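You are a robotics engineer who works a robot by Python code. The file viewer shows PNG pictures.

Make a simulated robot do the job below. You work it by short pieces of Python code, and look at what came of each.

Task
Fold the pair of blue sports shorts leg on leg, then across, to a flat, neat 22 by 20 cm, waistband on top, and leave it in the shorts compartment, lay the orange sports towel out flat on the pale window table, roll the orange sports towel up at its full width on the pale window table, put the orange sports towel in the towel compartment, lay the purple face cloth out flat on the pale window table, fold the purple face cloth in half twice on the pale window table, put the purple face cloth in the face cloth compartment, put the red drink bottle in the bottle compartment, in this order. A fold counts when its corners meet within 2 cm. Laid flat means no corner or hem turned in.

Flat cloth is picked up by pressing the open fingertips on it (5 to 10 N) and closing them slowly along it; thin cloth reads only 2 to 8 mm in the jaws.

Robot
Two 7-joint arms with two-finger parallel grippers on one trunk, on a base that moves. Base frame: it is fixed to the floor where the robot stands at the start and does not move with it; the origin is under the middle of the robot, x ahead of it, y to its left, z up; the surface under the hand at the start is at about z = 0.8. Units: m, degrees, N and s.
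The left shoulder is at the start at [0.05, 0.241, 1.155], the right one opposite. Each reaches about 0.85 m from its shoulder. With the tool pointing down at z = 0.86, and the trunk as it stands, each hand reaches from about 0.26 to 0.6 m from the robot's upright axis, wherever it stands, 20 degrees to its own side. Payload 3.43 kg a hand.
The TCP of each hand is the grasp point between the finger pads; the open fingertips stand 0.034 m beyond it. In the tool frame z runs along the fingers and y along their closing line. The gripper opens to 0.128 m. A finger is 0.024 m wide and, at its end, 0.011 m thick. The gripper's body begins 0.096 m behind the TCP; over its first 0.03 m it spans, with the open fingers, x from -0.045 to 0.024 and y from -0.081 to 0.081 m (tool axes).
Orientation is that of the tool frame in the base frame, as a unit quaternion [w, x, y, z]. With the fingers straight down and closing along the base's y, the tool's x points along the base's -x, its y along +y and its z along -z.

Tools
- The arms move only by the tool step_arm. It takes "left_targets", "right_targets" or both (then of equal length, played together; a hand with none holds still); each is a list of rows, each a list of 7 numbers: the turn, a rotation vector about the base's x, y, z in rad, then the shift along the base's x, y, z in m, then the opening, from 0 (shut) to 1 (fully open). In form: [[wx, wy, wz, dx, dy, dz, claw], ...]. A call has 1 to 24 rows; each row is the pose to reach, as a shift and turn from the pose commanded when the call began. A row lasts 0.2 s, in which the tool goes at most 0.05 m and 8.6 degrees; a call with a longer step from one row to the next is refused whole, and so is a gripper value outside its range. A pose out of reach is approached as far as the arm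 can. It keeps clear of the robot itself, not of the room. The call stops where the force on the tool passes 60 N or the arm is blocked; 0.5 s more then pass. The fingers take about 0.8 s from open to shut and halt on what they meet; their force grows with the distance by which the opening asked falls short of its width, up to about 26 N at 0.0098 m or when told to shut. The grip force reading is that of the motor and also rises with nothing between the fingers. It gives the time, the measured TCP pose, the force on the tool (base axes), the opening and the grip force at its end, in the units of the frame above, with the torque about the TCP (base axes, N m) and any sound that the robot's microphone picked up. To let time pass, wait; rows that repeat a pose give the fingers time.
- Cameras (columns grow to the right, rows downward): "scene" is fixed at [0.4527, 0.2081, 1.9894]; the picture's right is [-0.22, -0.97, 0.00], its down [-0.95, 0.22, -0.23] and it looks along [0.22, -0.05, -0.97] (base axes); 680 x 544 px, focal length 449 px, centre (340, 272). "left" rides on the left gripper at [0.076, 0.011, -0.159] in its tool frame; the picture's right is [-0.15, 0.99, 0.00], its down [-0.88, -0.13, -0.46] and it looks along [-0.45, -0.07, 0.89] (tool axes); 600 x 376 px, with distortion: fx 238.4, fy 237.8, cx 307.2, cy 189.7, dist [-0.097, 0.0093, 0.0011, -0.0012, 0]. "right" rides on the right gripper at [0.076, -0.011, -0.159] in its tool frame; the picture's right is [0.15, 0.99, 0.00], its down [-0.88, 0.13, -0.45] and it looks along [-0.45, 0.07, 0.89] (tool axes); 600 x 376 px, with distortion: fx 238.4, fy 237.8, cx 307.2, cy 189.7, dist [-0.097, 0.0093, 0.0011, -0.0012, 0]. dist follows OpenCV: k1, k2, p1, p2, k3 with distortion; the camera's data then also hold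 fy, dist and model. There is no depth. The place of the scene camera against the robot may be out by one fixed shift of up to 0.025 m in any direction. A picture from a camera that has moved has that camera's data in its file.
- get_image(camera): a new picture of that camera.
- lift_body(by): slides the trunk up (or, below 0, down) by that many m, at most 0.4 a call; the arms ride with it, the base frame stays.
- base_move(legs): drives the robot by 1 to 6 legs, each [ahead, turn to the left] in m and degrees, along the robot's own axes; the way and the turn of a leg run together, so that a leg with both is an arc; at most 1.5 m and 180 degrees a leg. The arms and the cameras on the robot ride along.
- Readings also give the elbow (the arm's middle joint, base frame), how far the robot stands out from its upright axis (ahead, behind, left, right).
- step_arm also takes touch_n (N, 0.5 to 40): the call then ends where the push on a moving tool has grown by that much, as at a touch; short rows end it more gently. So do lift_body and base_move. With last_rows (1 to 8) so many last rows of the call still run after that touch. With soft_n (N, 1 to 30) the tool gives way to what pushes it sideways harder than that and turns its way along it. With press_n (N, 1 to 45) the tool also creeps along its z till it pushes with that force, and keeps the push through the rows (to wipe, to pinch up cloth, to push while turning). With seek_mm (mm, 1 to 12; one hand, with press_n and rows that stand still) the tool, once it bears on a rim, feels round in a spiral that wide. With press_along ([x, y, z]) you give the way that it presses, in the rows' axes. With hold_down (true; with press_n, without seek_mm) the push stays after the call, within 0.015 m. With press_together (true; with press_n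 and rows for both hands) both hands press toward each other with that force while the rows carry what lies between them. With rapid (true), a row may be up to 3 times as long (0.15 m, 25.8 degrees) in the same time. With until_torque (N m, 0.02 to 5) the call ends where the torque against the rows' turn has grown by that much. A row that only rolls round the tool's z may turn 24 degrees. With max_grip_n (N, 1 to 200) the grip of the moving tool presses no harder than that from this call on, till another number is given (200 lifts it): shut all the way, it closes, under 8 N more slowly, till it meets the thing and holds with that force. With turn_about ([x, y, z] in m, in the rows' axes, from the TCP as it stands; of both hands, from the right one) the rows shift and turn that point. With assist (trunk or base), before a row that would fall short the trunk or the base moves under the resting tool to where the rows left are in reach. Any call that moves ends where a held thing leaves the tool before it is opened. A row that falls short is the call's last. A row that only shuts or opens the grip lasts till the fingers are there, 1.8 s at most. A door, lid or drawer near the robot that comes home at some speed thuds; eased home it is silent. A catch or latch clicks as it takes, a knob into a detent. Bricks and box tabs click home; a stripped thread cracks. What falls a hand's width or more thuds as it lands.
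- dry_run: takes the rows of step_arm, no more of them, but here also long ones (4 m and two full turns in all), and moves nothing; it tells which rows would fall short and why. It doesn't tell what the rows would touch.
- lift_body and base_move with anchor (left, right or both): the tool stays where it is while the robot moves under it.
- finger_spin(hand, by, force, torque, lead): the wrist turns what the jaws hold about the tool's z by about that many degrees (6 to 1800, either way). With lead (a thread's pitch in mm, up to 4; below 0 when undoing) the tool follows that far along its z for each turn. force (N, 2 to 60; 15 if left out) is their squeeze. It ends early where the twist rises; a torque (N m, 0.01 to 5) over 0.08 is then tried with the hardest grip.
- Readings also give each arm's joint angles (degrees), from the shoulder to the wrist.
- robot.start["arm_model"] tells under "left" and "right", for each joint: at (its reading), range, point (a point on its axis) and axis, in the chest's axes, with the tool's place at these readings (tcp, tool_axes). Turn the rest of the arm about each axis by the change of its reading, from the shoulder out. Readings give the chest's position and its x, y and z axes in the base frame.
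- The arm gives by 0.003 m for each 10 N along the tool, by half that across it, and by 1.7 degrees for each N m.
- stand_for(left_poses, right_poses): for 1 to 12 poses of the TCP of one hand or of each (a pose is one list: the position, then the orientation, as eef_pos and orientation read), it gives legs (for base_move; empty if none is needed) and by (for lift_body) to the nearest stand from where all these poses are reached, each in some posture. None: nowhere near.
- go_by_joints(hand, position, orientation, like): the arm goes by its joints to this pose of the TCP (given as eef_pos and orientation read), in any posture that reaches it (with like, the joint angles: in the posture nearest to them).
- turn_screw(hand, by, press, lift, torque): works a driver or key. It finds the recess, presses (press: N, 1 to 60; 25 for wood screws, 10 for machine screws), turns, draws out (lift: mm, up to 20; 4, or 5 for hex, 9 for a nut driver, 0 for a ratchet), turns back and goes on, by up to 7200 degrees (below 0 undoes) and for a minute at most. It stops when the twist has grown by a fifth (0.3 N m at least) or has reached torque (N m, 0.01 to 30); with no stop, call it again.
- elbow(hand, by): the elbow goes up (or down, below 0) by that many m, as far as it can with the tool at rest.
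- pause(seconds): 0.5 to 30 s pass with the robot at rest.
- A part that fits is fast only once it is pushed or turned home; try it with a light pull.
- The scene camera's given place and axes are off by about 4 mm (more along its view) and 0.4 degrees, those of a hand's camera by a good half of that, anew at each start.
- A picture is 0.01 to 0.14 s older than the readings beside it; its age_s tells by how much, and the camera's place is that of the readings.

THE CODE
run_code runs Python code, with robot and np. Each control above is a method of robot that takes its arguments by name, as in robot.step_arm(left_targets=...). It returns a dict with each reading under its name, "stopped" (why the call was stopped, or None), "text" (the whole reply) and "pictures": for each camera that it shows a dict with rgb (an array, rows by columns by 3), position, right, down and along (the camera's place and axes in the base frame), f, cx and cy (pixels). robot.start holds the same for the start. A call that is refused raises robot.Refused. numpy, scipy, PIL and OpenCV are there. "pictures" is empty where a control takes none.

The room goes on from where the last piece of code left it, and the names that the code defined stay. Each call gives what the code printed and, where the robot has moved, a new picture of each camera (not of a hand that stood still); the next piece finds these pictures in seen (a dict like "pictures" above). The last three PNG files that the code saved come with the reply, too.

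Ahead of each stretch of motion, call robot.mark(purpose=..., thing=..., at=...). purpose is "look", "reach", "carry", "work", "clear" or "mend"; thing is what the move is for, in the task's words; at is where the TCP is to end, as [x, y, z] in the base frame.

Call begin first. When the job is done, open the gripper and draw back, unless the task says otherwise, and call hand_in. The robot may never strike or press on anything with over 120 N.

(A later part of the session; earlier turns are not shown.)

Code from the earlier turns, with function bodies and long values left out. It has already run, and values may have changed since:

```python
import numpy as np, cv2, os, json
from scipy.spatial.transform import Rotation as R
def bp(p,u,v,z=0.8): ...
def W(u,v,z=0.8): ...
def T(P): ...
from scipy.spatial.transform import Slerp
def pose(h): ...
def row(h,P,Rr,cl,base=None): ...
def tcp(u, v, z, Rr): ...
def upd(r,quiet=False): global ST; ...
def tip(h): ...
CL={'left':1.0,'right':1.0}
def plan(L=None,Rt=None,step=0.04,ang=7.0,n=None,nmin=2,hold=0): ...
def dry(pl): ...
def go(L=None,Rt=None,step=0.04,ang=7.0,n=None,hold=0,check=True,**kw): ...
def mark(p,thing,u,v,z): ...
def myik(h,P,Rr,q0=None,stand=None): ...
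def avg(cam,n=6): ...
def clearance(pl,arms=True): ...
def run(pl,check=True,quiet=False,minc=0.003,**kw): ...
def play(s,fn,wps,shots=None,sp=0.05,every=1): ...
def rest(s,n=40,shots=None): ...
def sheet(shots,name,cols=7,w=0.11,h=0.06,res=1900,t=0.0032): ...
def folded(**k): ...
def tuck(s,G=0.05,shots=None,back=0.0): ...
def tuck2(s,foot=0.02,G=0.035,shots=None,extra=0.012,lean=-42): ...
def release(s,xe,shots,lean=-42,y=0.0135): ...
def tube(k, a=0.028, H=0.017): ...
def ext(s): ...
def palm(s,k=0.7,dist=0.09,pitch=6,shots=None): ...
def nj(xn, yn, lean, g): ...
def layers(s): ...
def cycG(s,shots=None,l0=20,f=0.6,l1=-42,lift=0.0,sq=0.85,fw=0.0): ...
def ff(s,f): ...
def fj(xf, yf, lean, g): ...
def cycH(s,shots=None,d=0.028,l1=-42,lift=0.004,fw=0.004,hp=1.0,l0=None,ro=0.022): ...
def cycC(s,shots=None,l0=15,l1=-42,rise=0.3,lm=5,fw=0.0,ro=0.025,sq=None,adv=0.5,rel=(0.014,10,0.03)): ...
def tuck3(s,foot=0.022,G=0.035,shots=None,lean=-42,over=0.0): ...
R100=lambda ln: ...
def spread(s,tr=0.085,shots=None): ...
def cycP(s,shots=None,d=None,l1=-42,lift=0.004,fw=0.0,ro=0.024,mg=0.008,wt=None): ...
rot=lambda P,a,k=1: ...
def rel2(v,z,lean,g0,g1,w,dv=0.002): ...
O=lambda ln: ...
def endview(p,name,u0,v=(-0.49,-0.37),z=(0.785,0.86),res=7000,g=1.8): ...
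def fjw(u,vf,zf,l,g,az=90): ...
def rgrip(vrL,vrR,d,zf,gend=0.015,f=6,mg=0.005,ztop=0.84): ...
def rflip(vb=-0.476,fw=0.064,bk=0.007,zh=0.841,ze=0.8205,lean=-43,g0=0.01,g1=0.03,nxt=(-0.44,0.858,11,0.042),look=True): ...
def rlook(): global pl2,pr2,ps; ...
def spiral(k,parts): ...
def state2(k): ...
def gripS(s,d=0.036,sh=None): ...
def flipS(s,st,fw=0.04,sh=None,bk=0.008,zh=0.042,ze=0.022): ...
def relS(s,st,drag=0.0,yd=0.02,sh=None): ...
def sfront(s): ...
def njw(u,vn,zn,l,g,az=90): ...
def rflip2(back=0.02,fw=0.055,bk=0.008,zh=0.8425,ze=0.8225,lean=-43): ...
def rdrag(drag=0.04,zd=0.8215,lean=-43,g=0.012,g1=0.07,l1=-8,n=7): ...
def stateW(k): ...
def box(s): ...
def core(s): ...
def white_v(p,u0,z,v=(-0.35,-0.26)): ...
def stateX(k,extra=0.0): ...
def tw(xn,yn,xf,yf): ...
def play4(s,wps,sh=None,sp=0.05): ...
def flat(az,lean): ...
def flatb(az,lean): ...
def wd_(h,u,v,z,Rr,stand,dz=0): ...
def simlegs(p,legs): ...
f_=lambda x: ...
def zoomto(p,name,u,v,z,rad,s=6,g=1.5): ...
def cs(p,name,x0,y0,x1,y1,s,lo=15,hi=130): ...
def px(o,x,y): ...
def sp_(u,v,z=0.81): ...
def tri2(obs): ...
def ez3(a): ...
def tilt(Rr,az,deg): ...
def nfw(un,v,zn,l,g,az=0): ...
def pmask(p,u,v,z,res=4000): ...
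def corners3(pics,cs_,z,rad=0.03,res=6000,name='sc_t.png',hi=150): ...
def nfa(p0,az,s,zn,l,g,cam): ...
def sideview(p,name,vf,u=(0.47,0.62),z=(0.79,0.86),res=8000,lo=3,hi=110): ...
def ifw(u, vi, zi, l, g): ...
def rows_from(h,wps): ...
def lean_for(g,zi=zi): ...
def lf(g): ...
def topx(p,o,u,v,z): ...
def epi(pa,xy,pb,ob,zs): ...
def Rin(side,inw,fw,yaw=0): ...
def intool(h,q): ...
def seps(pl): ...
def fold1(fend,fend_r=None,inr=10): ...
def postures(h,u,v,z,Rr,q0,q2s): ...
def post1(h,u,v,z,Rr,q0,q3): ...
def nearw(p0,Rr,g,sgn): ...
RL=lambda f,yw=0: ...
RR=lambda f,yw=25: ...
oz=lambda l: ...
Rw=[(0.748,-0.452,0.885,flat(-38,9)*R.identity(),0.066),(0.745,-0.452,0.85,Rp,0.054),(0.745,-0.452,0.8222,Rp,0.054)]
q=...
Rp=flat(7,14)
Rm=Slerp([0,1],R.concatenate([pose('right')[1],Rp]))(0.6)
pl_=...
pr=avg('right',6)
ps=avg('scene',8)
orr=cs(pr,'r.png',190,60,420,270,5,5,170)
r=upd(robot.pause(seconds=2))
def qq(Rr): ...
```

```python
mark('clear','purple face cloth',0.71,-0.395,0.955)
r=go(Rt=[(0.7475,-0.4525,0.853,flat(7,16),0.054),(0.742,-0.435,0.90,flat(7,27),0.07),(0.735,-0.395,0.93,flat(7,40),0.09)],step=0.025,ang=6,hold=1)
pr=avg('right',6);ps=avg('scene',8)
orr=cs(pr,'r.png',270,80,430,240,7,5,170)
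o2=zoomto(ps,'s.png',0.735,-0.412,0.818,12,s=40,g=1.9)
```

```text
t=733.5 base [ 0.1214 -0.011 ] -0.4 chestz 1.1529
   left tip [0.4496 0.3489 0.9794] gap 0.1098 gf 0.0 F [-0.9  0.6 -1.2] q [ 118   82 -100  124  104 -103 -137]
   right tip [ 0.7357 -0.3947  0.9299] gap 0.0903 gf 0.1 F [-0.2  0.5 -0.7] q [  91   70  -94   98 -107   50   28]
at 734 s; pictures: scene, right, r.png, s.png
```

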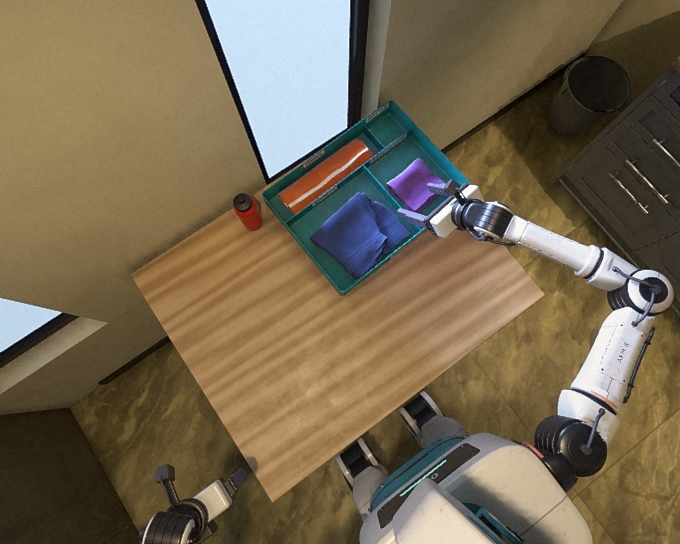

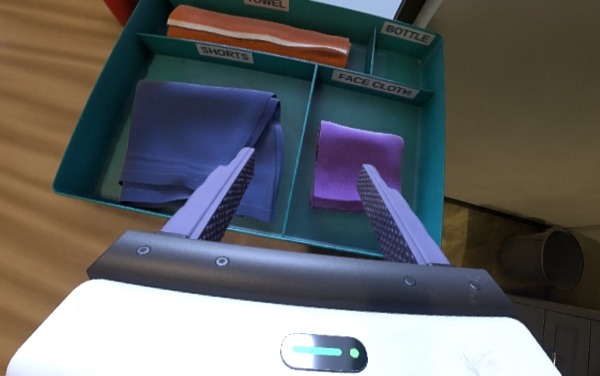

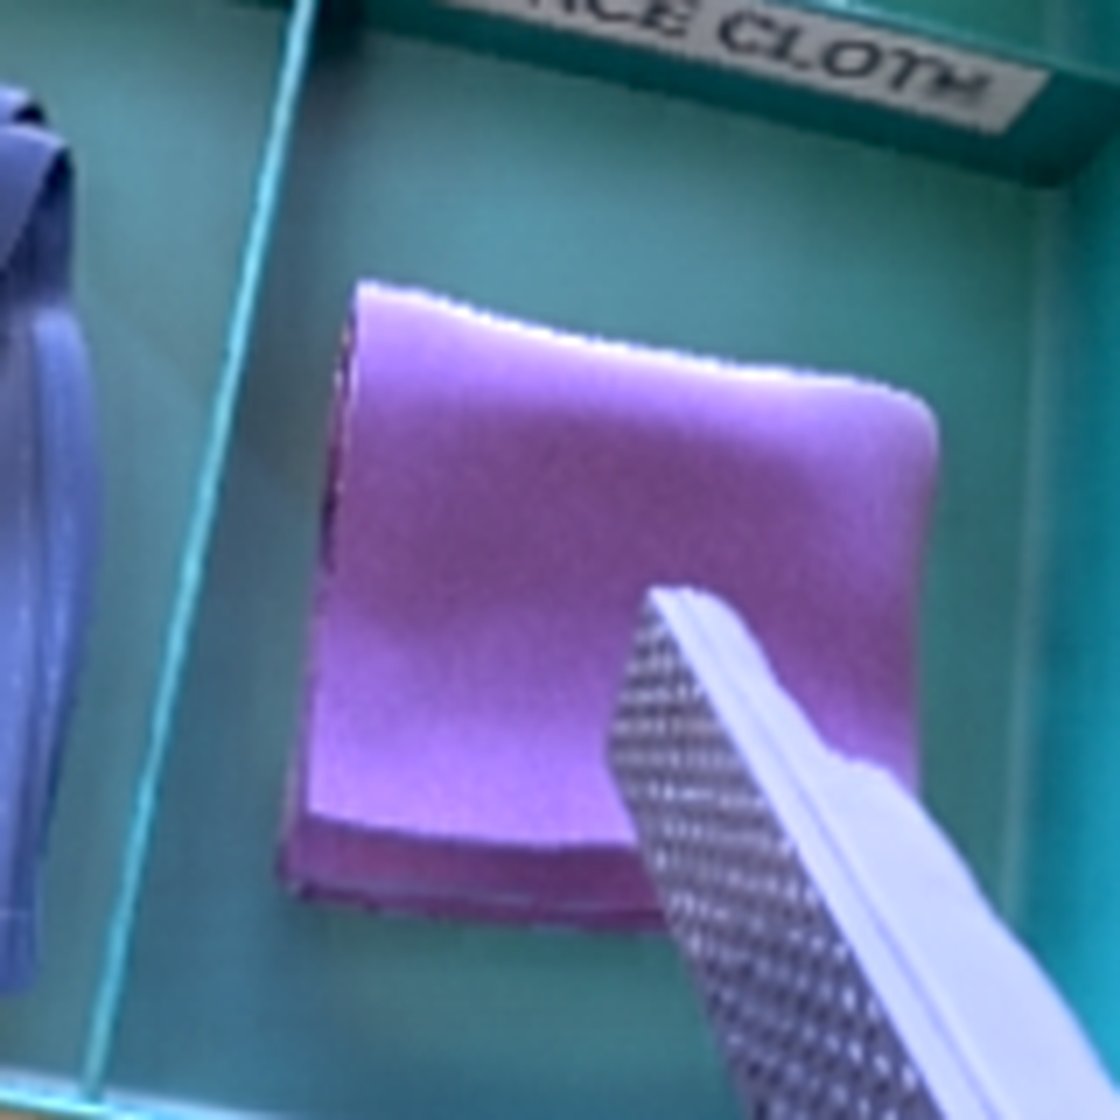

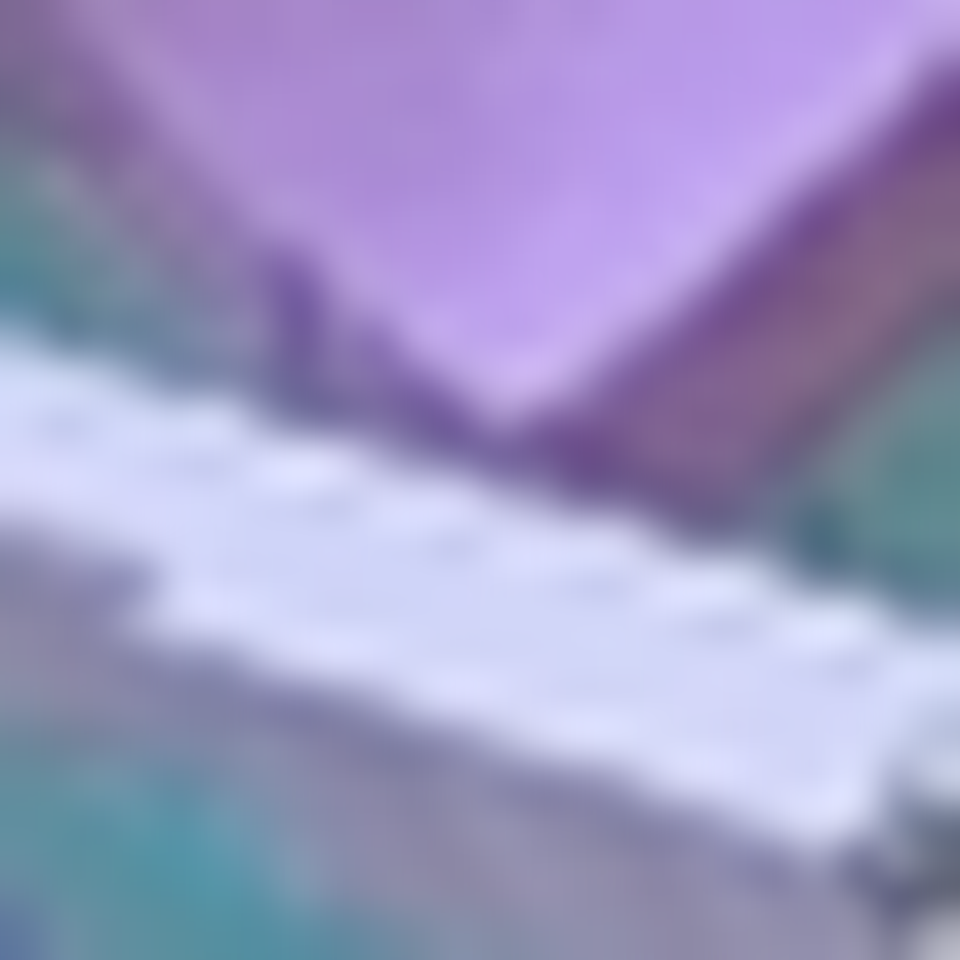

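```python
for nm,a in (('L4',(308,812)),('L3?',(283,870)),('L2?',(300,895))):
    print(nm)
    for z in (0.806,0.812,0.818,0.824,0.83,0.836):
        q=T(bp(pr,*px(orr,*a),z))
        print('  z',z,np.round(q,4),np.round(topx(ps,o2,q[0]+0.002,q[1]+0.002,z)))
o1=cs(pr,'r.png',300,185,335,220,28,10,120)
print(np.round(T(pr['position']),3))
```

```text
L4
  z 0.806 [ 0.7395 -0.4142  0.806 ] [427. 521.]
  z 0.812 [ 0.7382 -0.4138  0.812 ] [447. 508.]
  z 0.818 [ 0.7369 -0.4133  0.818 ] [467. 495.]
  z 0.824 [ 0.7356 -0.4129  0.824 ] [487. 482.]
  z 0.83 [ 0.7343 -0.4124  0.83  ] [507. 469.]
  z 0.836 [ 0.733 -0.412  0.836] [528. 455.]
L3?
  z 0.806 [ 0.727 -0.412  0.806] [511. 676.]
  z 0.812 [ 0.7259 -0.4116  0.812 ] [530. 661.]
  z 0.818 [ 0.7248 -0.4112  0.818 ] [549. 646.]
  z 0.824 [ 0.7238 -0.4108  0.824 ] [568. 630.]
  z 0.83 [ 0.7227 -0.4104  0.83  ] [588. 615.]
  z 0.836 [ 0.7216 -0.41    0.836 ] [607. 599.]
L2?
  z 0.806 [ 0.723  -0.4164  0.806 ] [596. 686.]
  z 0.812 [ 0.722  -0.4159  0.812 ] [614. 671.]
  z 0.818 [ 0.721  -0.4154  0.818 ] [631. 655.]
  z 0.824 [ 0.72   -0.4149  0.824 ] [649. 640.]
  z 0.83 [ 0.719  -0.4144  0.83  ] [667. 624.]
  z 0.836 [ 0.718 -0.414  0.836] [686. 608.]
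[ 0.67  -0.39   1.127]
at 734 s; pictures: r.png
```

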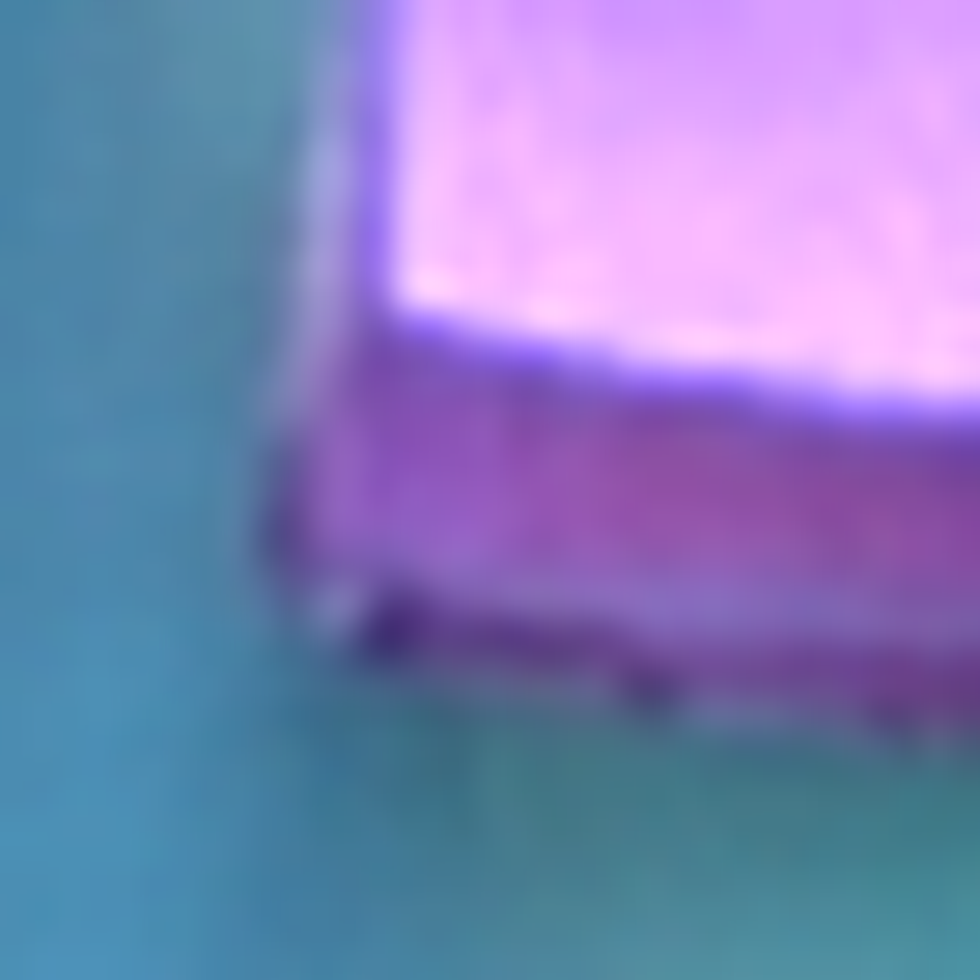

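```python
def gp(u,v,z,az,lean,deep):
    """tip waypoint for a side grip whose contact lies 'deep' behind the fingertips"""
    Rr=flat(az,lean);a=T(Rr.apply([0,0,1]));return (*(np.array([u,v,z])+a*deep),Rr)
for dz in (0.10,0.14,0.17):
    for lean in (74,80):
        out=[]
        for (u,v,z,az) in ((0.978,-0.037,0.908,15),(0.978,-0.499,0.912,-17),(0.978,-0.499,0.995,-17)):
            w=gp(u,v,z+dz,az,lean,0.02)
            out.append(wd_('right',*w,(0.1214,-0.011,-0.4)))
        print(dz,lean,out)
dz=0.15
lst=[gp(u,v,z+dz,az,80,0.02) for (u,v,z,az) in ((0.90,-0.058,0.908,15),(0.978,-0.037,0.908,15),(0.97,-0.04,0.995,15),(0.95,-0.27,0.995,-1),(0.978,-0.499,0.995,-17),(0.978,-0.499,0.912,-17))]
rows=[row('right',tcp(u,v,z,Rr),Rr,0.5) for u,v,z,Rr in lst]
print(robot.dry_run(right_targets=rows)['text'])
q=None
for u,v,z,Rr in lst:
    q,e,pts,d=myik('right',tcp(u,v,z,Rr),Rr,q);print(np.round(q),np.round(e,4),'elbow',np.round(pts[3],3))
am=robot.start['arm_model']['right']
print(am if not isinstance(am,dict) else {k:(v if k!='joints' else [j['range'] for j in v]) for k,v in am.items()})
```

```text
0.1 74 [0.601, 0.609, 0.605]
0.1 80 [0.599, 0.607, 0.599]
0.14 74 [0.597, 0.606, 0.607]
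0.14 80 [0.594, 0.602, 0.599]
0.17 74 [0.596, 0.605, 0.61]
0.17 80 [0.591, 0.6, 0.601]
right hand would fall short: row 1, 2 (row 1: joint 5 at its end (1 is at the shoulder); short by 0.047 m and 5.0 degrees; another posture of the arm reaches the last pose; with assist the robot looks for a place from which the rows are in reach)
[  93.   20. -102.   72. -164.   36.   88.] 0.0177 elbow [ 0.467 -0.341  1.167]
[  89.    2. -102.   36. -164.   18.   86.] 0.0 elbow [ 0.48  -0.246  1.142]
[ 100.    5. -107.   43. -143.   21.   73.] 0.0 elbow [ 0.477 -0.262  1.2  ]
[ 102.   32. -105.   65. -154.   32.   81.] 0.0 elbow [ 0.437 -0.403  1.204]
[  98.   31. -107.   30. -132.   17.   58.] 0.0 elbow [ 0.443 -0.396  1.186]
[  87.   31.  -96.   29. -159.   15.   76.] 0.0 elbow [ 0.445 -0.395  1.136]
{'at': [116.3, 22.86, -98.3, 79.07, -66.73, 96.74, -124.17], 'range': [[-66.0, 170.0], [-23.0, 147.0], [-147.0, 147.0], [2.0, 144.0], [-164.0, 164.0], [-115.0, 115.0], [-172.0, 172.0]], 'point': [[0.05, -0.1768, 0.0], [0.05, -0.2412, 0.0], [0.1268, -0.2773, 0.038], [0.3142, -0.3434, 0.1274], [0.3825, -0.2756, 0.1465], [0.4963, -0.108, 0.1705], [0.4963, -0.108, 0.1155]], 'axis': [[0.0, -1.0, 0.0], [0.4431, 0.0, -0.8965], [0.826, -0.3886, 0.4083], [-0.3882, 0.1331, 0.9119], [0.5579, 0.8216, 0.1176], [-0.8272, 0.5618, -0.001], [0.001, -0.0003, -1.0]], 'slides': [False, False, False, False, False, False, False], 'tcp': [0.4965, -0.1081, -0.0655], 'tool_axes': [[-1.0, 0.0003, -0.001], [0.0003, 1.0, -0.0003], [0.001, -0.0003, -1.0]]}
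at 734 s; pictures: scene
```

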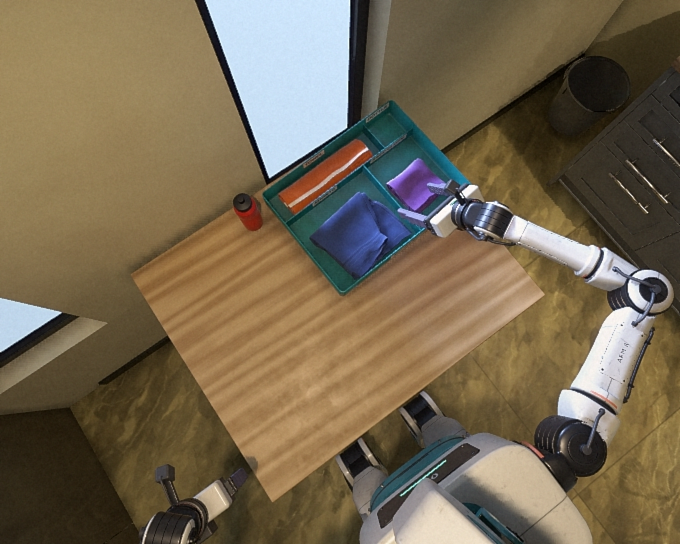

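```python
res=[]
for dz in (0.12,0.16,0.19):
    for lean in (66,70,74):
        for da in (0,6):
            lst=[gp(u,v,z+dz,az+da,lean,0.02) for (u,v,z,az) in ((0.80,-0.25,0.85,12),(0.91,-0.056,0.915,15),(0.978,-0.037,0.908,15),(0.965,-0.045,0.985,14),(0.955,-0.27,0.985,-1),(0.978,-0.499,0.985,-17),(0.978,-0.499,0.912,-17))]
            lst[0]=(0.80,-0.25,0.85+dz,flat(12,55))
            rows=[row('right',tcp(u,v,z,Rr),Rr,0.5) for u,v,z,Rr in lst]
            t=robot.dry_run(right_targets=rows)['text']
            print(dz,lean,da,[wd_('right',*w,(0.1214,-0.011,-0.4)) for w in lst[2:]],t[:150])
```

```text
0.12 66 0 [0.609, 0.596, 0.559, 0.619, 0.617] right hand would fall short: row 6, 7 (row 6: the arm is stretched; short by 0.023 m and 2.0 degrees; no clear posture reaches the last pose from here
0.12 66 6 [0.61, 0.597, 0.561, 0.621, 0.619] right hand would fall short: row 6, 7 (row 6: the arm is stretched; short by 0.029 m and 2.0 degrees; no clear posture reaches the last pose from here
0.12 70 0 [0.603, 0.588, 0.552, 0.611, 0.611] right hand would fall short: row 6, 7 (row 6: the arm is stretched; short by 0.003 m and 0.0 degrees; the last pose is in reach with the trunk moved b
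0.12 70 6 [0.605, 0.589, 0.554, 0.613, 0.613] right hand would fall short: row 6, 7 (row 6: the arm is stretched; short by 0.009 m and 1.0 degrees; no clear posture reaches the last pose from here
0.12 74 0 [0.599, 0.582, 0.545, 0.605, 0.607] every row is in reach
0.12 74 6 [0.601, 0.583, 0.548, 0.607, 0.609] every row is in reach
0.16 66 0 [0.608, 0.601, 0.565, 0.623, 0.617] right hand would fall short: row 6, 7 (row 6: the arm is stretched; short by 0.037 m and 3.0 degrees; no clear posture reaches the last pose from here
0.16 66 6 [0.61, 0.602, 0.566, 0.625, 0.619] right hand would fall short: row 6, 7 (row 6: the arm is stretched; short by 0.043 m and 3.0 degrees; no clear posture reaches the last pose from here
0.16 70 0 [0.602, 0.592, 0.556, 0.615, 0.61] right hand would fall short: row 6, 7 (row 6: the arm is stretched; short by 0.012 m and 1.0 degrees; another posture of the arm reaches the last pose
0.16 70 6 [0.603, 0.593, 0.558, 0.617, 0.612] right hand would fall short: row 6, 7 (row 6: the arm is stretched; short by 0.019 m and 1.0 degrees; no clear posture reaches the last pose from here
0.16 74 0 [0.596, 0.585, 0.548, 0.608, 0.605] every row is in reach
0.16 74 6 [0.598, 0.586, 0.55, 0.609, 0.607] every row is in reach
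0.19 66 0 [0.61, 0.606, 0.57, 0.629, 0.619] right hand would fall short: row 6, 7 (row 6: the arm is stretched; short by 0.046 m and 3.0 degrees; no clear posture reaches the last pose from here
0.19 66 6 [0.611, 0.607, 0.572, 0.63, 0.62] right hand would fall short: row 6, 7 (row 6: joint 4 at its end (1 is at the shoulder); short by 0.058 m and 4.0 degrees; no clear posture reaches th
0.19 70 0 [0.602, 0.596, 0.561, 0.619, 0.611] right hand would fall short: row 6, 7 (row 6: the arm is stretched; short by 0.026 m and 2.0 degrees; another posture of the arm reaches the last pose
0.19 70 6 [0.604, 0.598, 0.563, 0.621, 0.613] right hand would fall short: row 6, 7 (row 6: the arm is stretched; short by 0.031 m and 2.0 degrees; no clear posture reaches the last pose from here
0.19 74 0 [0.596, 0.588, 0.552, 0.611, 0.605] right hand would fall short: row 6 (row 6: the arm is stretched; short by 0.004 m and 0.0 degrees; another posture of the arm reaches the last pose; w
0.19 74 6 [0.598, 0.59, 0.554, 0.613, 0.607] right hand would fall short: row 6 (row 6: the arm is stretched; short by 0.009 m and 1.0 degrees; another posture of the arm reaches the last pose; w
at 734 s; pictures: scene
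```

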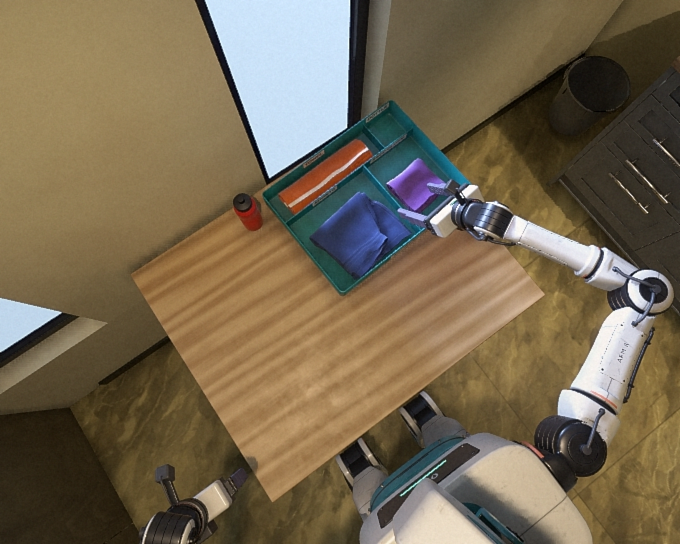

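```python
orr=cs(pr,'r.png',340,0,470,120,8,5,130)
osx=zoomto(ps,'s.png',0.98,-0.49,0.83,34,s=14,g=1.4)
ob=zoomto(ps,'b.png',0.978,-0.037,0.88,28,s=16,g=1.4)
print(orr,osx,ob)
```

```text
(340, 0, 8) (350, 96, 14) (219, 183, 16)
at 734 s; pictures: r.png, s.png, b.png
```

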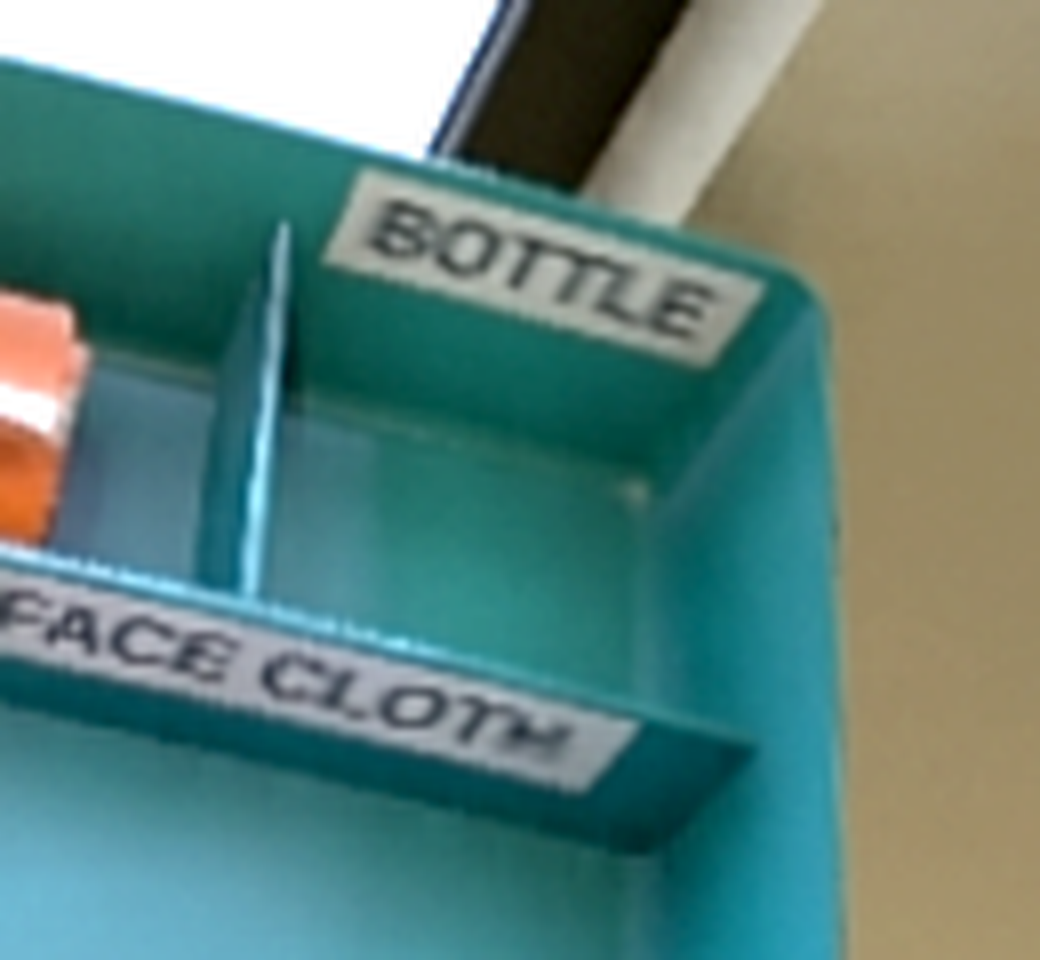

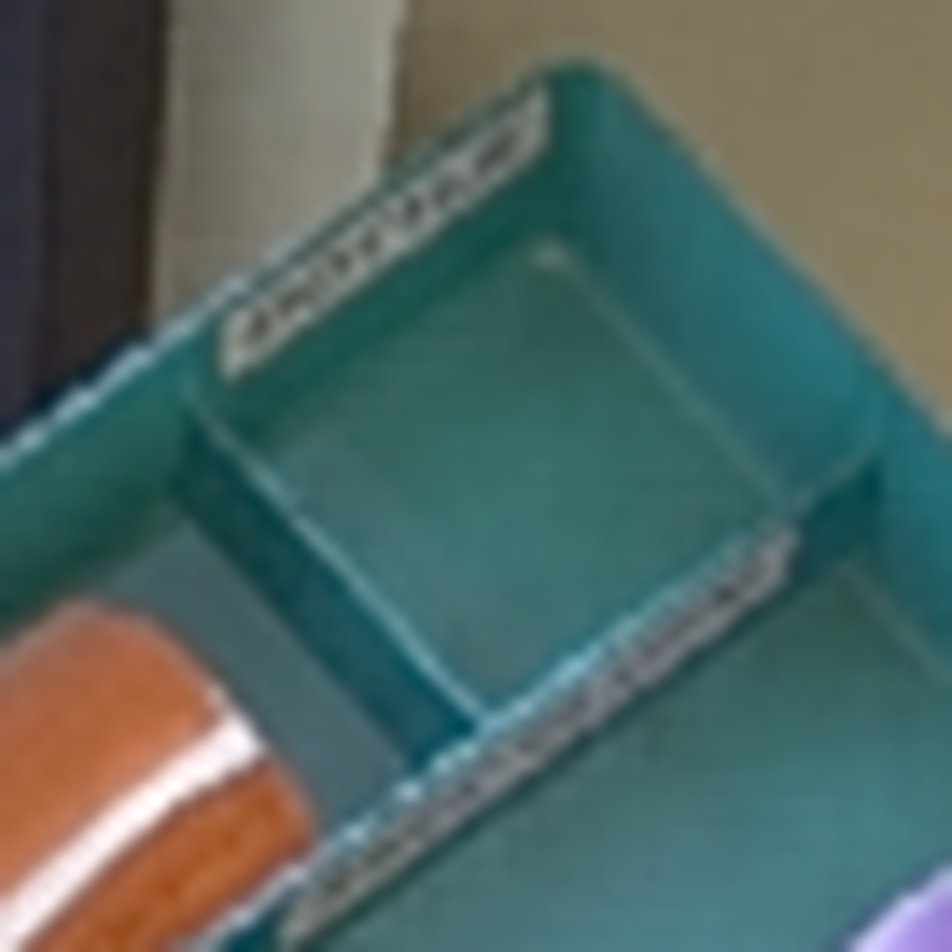

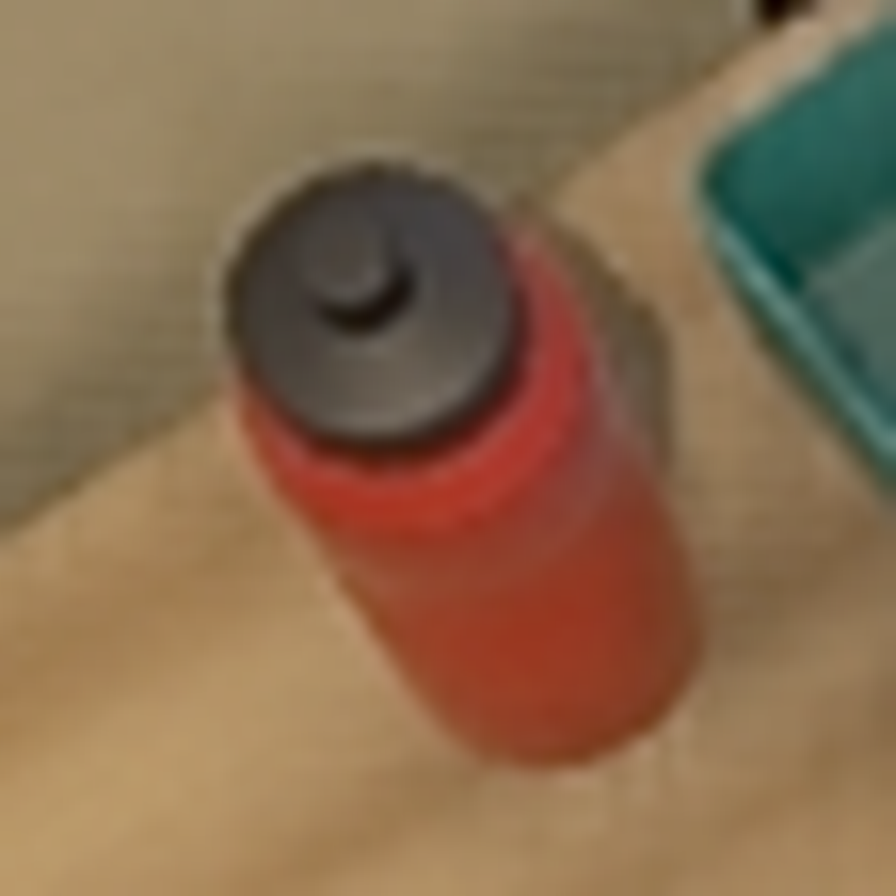

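```python
for nm,a,b in (('near-left top',(250,598),(483,722)),('far-left top',(285,222),(188,385)),('near-right top',(757,748),(880,445)),('far-right floor',(638,490),(545,255))):
    print(nm,tri2([(pr,px(orr,*a)),(ps,px(osx,*b))]),np.round(T(bp(pr,*px(orr,*a),0.845 if 'top' in nm else 0.804)),4),np.round(T(bp(ps,*px(osx,*b),0.845 if 'top' in nm else 0.804)),4))
w0=gp(0.978-0.085*np.cos(np.radians(15)),-0.037-0.085*np.sin(np.radians(15)),0.92+0.14,15,75,0.02)
print(np.round(w0[:3],4))
pl_=plan(Rt=[(0.80,-0.25,1.0,flat(12,56),0.092),(*w0,0.092)],step=0.04,ang=6)
print(len(pl_['right']),clearance(pl_),dry(pl_))
```

```text
near-left top (array([ 0.9362, -0.4556,  0.8361]), [0.0007, 0.0007]) [ 0.9276 -0.453   0.845 ] [ 0.9377 -0.447   0.845 ]
far-left top (array([ 1.0297, -0.4495,  0.84  ]), [0.0015, 0.0015]) [ 1.0222 -0.447   0.845 ] [ 1.0325 -0.4433  0.845 ]
near-right top (array([ 0.9407, -0.5612,  0.8323]), [0.0001, 0.0001]) [ 0.929  -0.5537  0.845 ] [ 0.9404 -0.5493  0.845 ]
far-right floor (array([ 1.0292, -0.5461,  0.8016]), [0.0, 0.0]) [ 1.0265 -0.545   0.804 ] [ 1.0326 -0.5393  0.804 ]
[ 0.9146 -0.054   1.0548]
11 (0.378, 10, (28, 12)) every row is in reach
at 734 s; pictures: scene
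```

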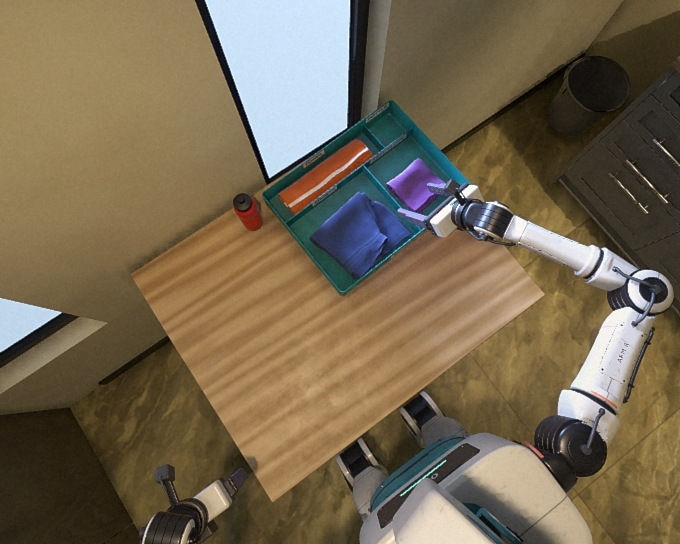

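```python
mark('reach','red drink bottle',0.883,-0.0625,0.924)
r=run(pl_,quiet=True)
print(r['stopped'],np.round(tip('right'),4))
if not r['stopped']:
    r=upd(robot.lift_body(by=-0.14))
    print(r['stopped'])
pr=avg('right',4);ps=avg('scene',4)
orr=cs(pr,'r.png',200,40,420,260,5,5,170)
```

```text
None [ 0.9139 -0.0543  1.0545]
t=738.4 base [ 0.1214 -0.011 ] -0.4 chestz 1.0144
   left tip [0.4498 0.349  0.8397] gap 0.1098 gf 0.1 F [0.2 2.4 0. ] q [ 120   82 -102  124  104 -102 -137]
   right tip [ 0.9138 -0.0538  0.9153] gap 0.0903 gf 0.1 F [-2.   0.7 -1.5] q [  84   21  -85   74 -162   40   70]
None
at 738 s; pictures: scene, right, left, r.png
```

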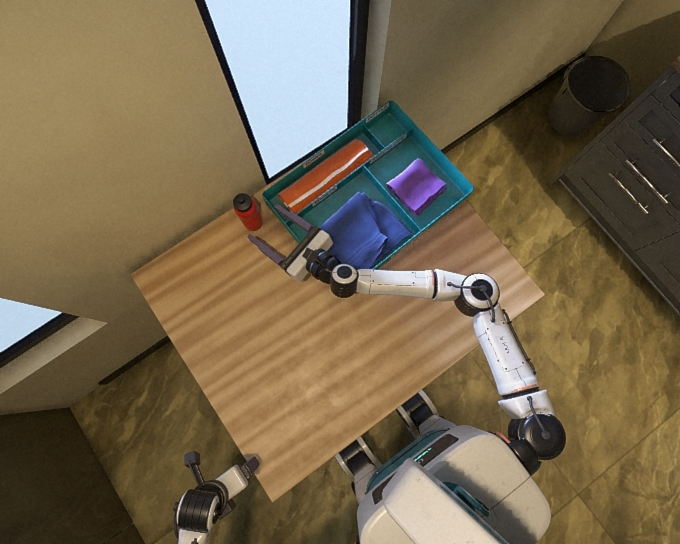

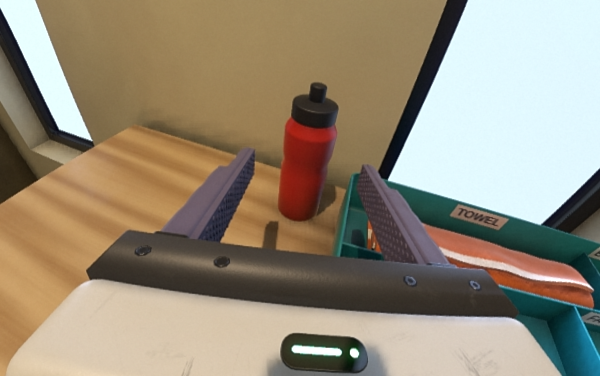

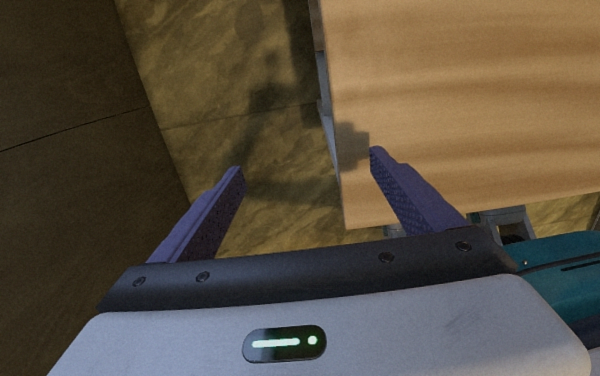

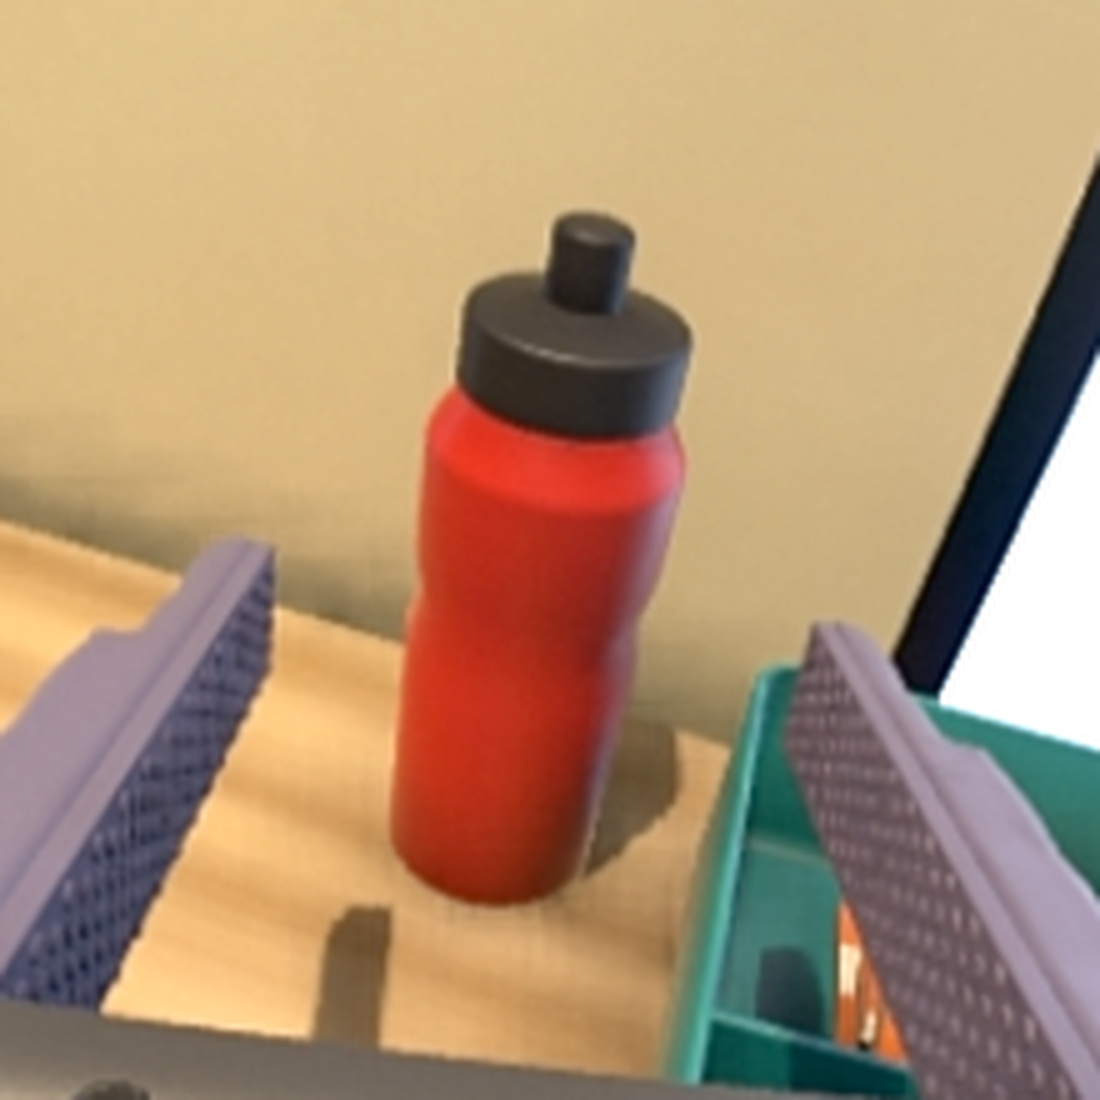

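```python
print('nipple top',tri2([(pr,px(orr,594,230)),(ps,px(ob,350,255))]))
print('cap centre',tri2([(pr,px(orr,577,318)),(ps,px(ob,368,295))]))
for nm,a in (('bottom front',(487,903)),('bottom left',(392,840)),('bottom right',(586,865))):
    print(nm,np.round(T(bp(pr,*px(orr,*a),0.803)),4))
C=T(pr['position'])
def onaxis(a,ax=(0.977,-0.038)):
    p1=T(bp(pr,*px(orr,*a),0.8));d=p1-C
    t=np.dot(np.array(ax)-C[:2],d[:2])/np.dot(d[:2],d[:2]);return C+d*t
for nm,a,b in (('shoulder',(428,435),(685,465)),('upper',(420,530),(668,560)),('waist',(420,585),(642,620)),('below',(407,640),(637,670)),('low',(393,810),(595,840))):
    A,B=onaxis(a),onaxis(b);print(nm,np.round((A+B)/2,4),'dia',round(float(np.linalg.norm((A-B)[:2])),4))
```

```text
nipple top (array([ 0.9805, -0.0365,  0.964 ]), [0.0003, 0.0003])
cap centre (array([ 0.9821, -0.036 ,  0.9452]), [0.0004, 0.0004])
bottom front [ 0.9478 -0.0461  0.803 ]
bottom left [ 0.9579 -0.0155  0.803 ]
bottom right [ 0.9717 -0.0664  0.803 ]
shoulder [ 0.9737 -0.0379  0.9194] dia 0.0547
upper [ 0.9737 -0.0389  0.8956] dia 0.0559
waist [ 0.974  -0.0383  0.8793] dia 0.0524
below [ 0.9736 -0.0384  0.8639] dia 0.0559
low [ 0.9737 -0.039   0.8045] dia 0.056
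at 738 s; pictures: none, as the robot has not moved
```

```python
wg=gp(0.977,-0.038,0.906,15,75,0.02)
pl_=plan(Rt=[(*wg,0.078)],n=5)
print(np.round(wg[:3],4),dry(pl_))
lst=[gp(u,v,z,az,75,0.02) for (u,v,z,az) in ((0.977,-0.038,0.906,15),(0.972,-0.04,0.985,14),(0.955,-0.27,0.99,-1),(0.976,-0.496,0.985,-17),(0.976,-0.496,0.9095,-17))]
print(robot.dry_run(right_targets=[row('right',tcp(u,v,z,Rr),Rr,0.5) for u,v,z,Rr in lst])['text'])
```

```text
[ 0.9957 -0.033   0.9008] every row is in reach
every row is in reach
at 738 s; pictures: scene
```

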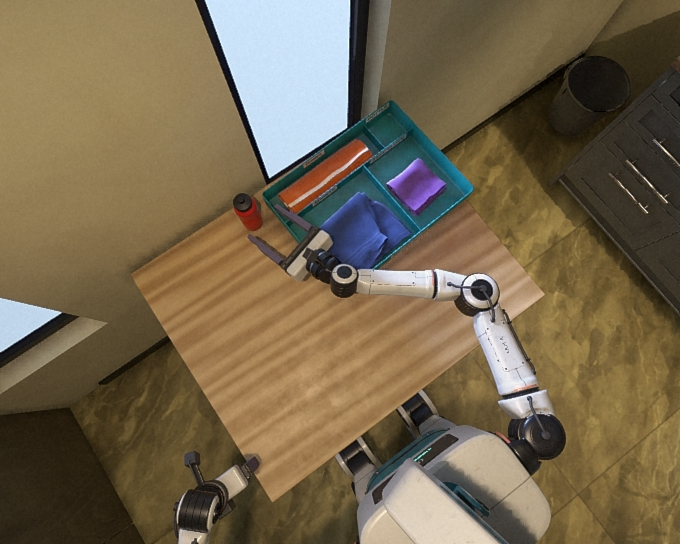

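```python
mark('reach','red drink bottle',0.964,-0.0415,0.9096)
r=run(pl_)
err=np.array(tip('right'))-np.array(wg[:3]);print('err',np.round(err,4))
if not r['stopped'] and np.abs(err).max()<0.004:
    CL['right']=0.048/0.128
    r=upd(robot.step_arm(right_targets=[[0,0,0,0,0,0,g/0.128] for g in (0.066,0.058,0.052,0.048,0.048)]))
pr=avg('right',4);ps=avg('scene',4)
orr=cs(pr,'r.png',200,0,420,260,4,5,170)
```

```text
t=739.9 base [ 0.1214 -0.011 ] -0.4 chestz 1.0144
   left tip [0.4498 0.3488 0.8397] gap 0.1098 gf 0.1 F [ 0.8  3.  -0.4] q [ 120   82 -102  124  104 -102 -137]
   right tip [ 0.9959 -0.0325  0.9   ] gap 0.0783 gf 0.1 F [-2.   2.   0.8] q [  85    1  -88   32 -146   19   54]
err [ 0.0003  0.0005 -0.0008]
t=741.8 base [ 0.1214 -0.011 ] -0.4 chestz 1.0144
   left tip [0.4497 0.3493 0.8396] gap 0.1098 gf 0.0 F [ 0.6  3.1 -0.3] q [ 120   82 -102  124  104 -102 -137]
   right tip [ 0.9958 -0.0325  0.9004] gap 0.0540 gf 14.5 F [-1.   1.9  0.7] q [  85    1  -88   32 -148   20   56]
at 742 s; pictures: scene, right, r.png
```

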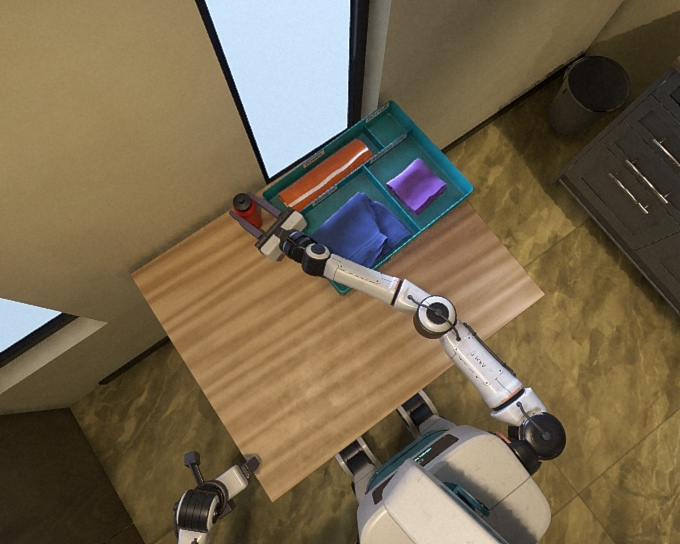

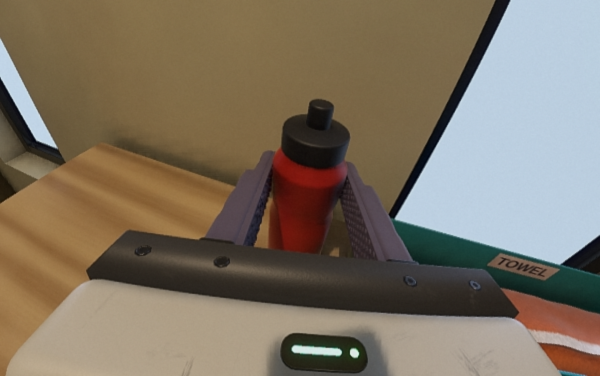

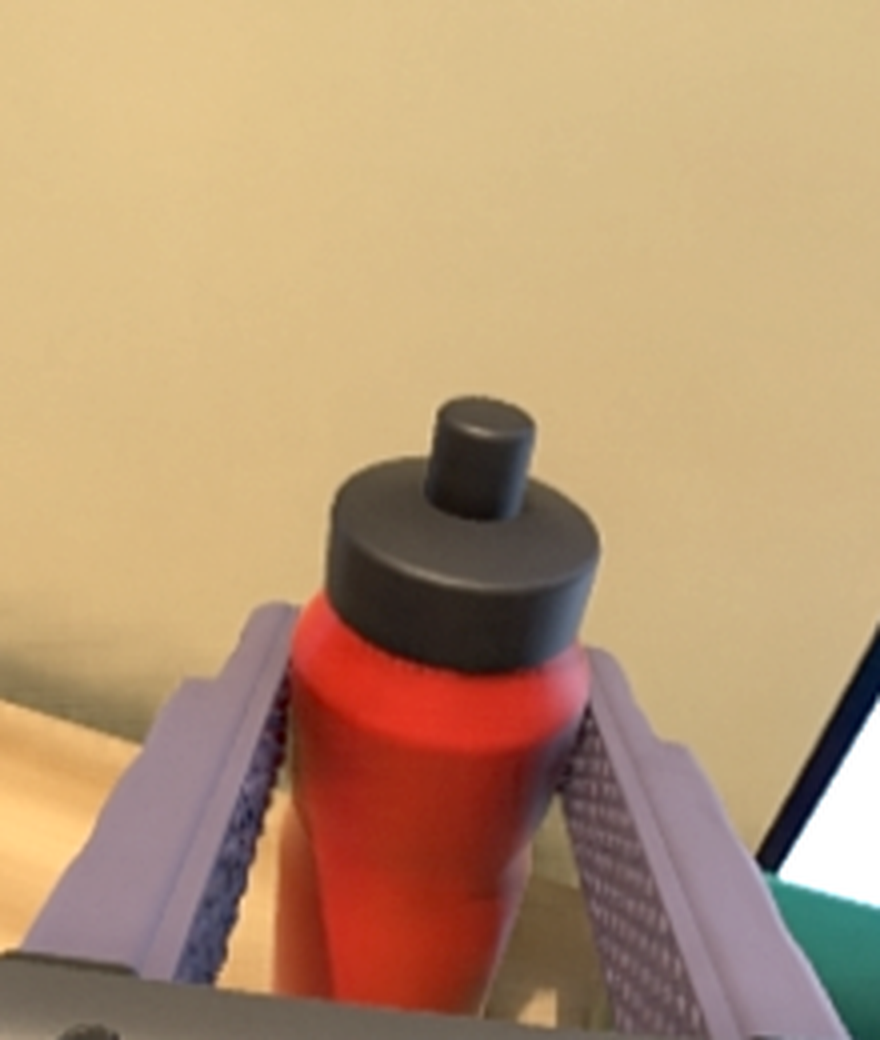

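```python
Rw=[(*gp(u,v,z,az,75,0.02),None) for (u,v,z,az) in ((0.976,-0.037,0.955,15),(0.968,-0.055,0.99,13.5),(0.958,-0.27,0.997,-1),(0.972,-0.47,0.992,-15.3),(0.976,-0.496,0.975,-17))]
pl_=plan(Rt=Rw,step=0.03,ang=5,hold=1)
print(len(pl_['right']),dry(pl_))
print([np.round(T(p[0]),3).tolist() for p in pl_['right'][:6]])
mark('carry','red drink bottle',0.963,-0.492,0.9786)
r=run(pl_)
print(r['stopped'])
pr=avg('right',4);ps=avg('scene',4)
orr=cs(pr,'r.png',200,0,420,260,4,5,170)
osx=zoomto(ps,'s.png',0.98,-0.49,0.88,44,s=11,g=1.4)
```

```text
20 every row is in reach
[[0.963, -0.041, 0.939], [0.962, -0.042, 0.967], [0.956, -0.056, 0.993], [0.95, -0.074, 0.995], [0.946, -0.097, 0.997], [0.944, -0.124, 0.998]]
t=746.2 base [ 0.1214 -0.011 ] -0.4 chestz 1.0125
   left tip [0.4499 0.3493 0.8394] gap 0.1098 gf 0.0 F [-0.2  3.  -1.7] q [ 119   82 -100  124  104 -103 -137]
   right tip [ 0.9942 -0.5022  0.9692] gap 0.0540 gf 14.5 F [-0.5  0.  -1.3] q [  92   29  -89   25 -126   22   36]
None
at 746 s; pictures: scene, right, r.png, s.png
```

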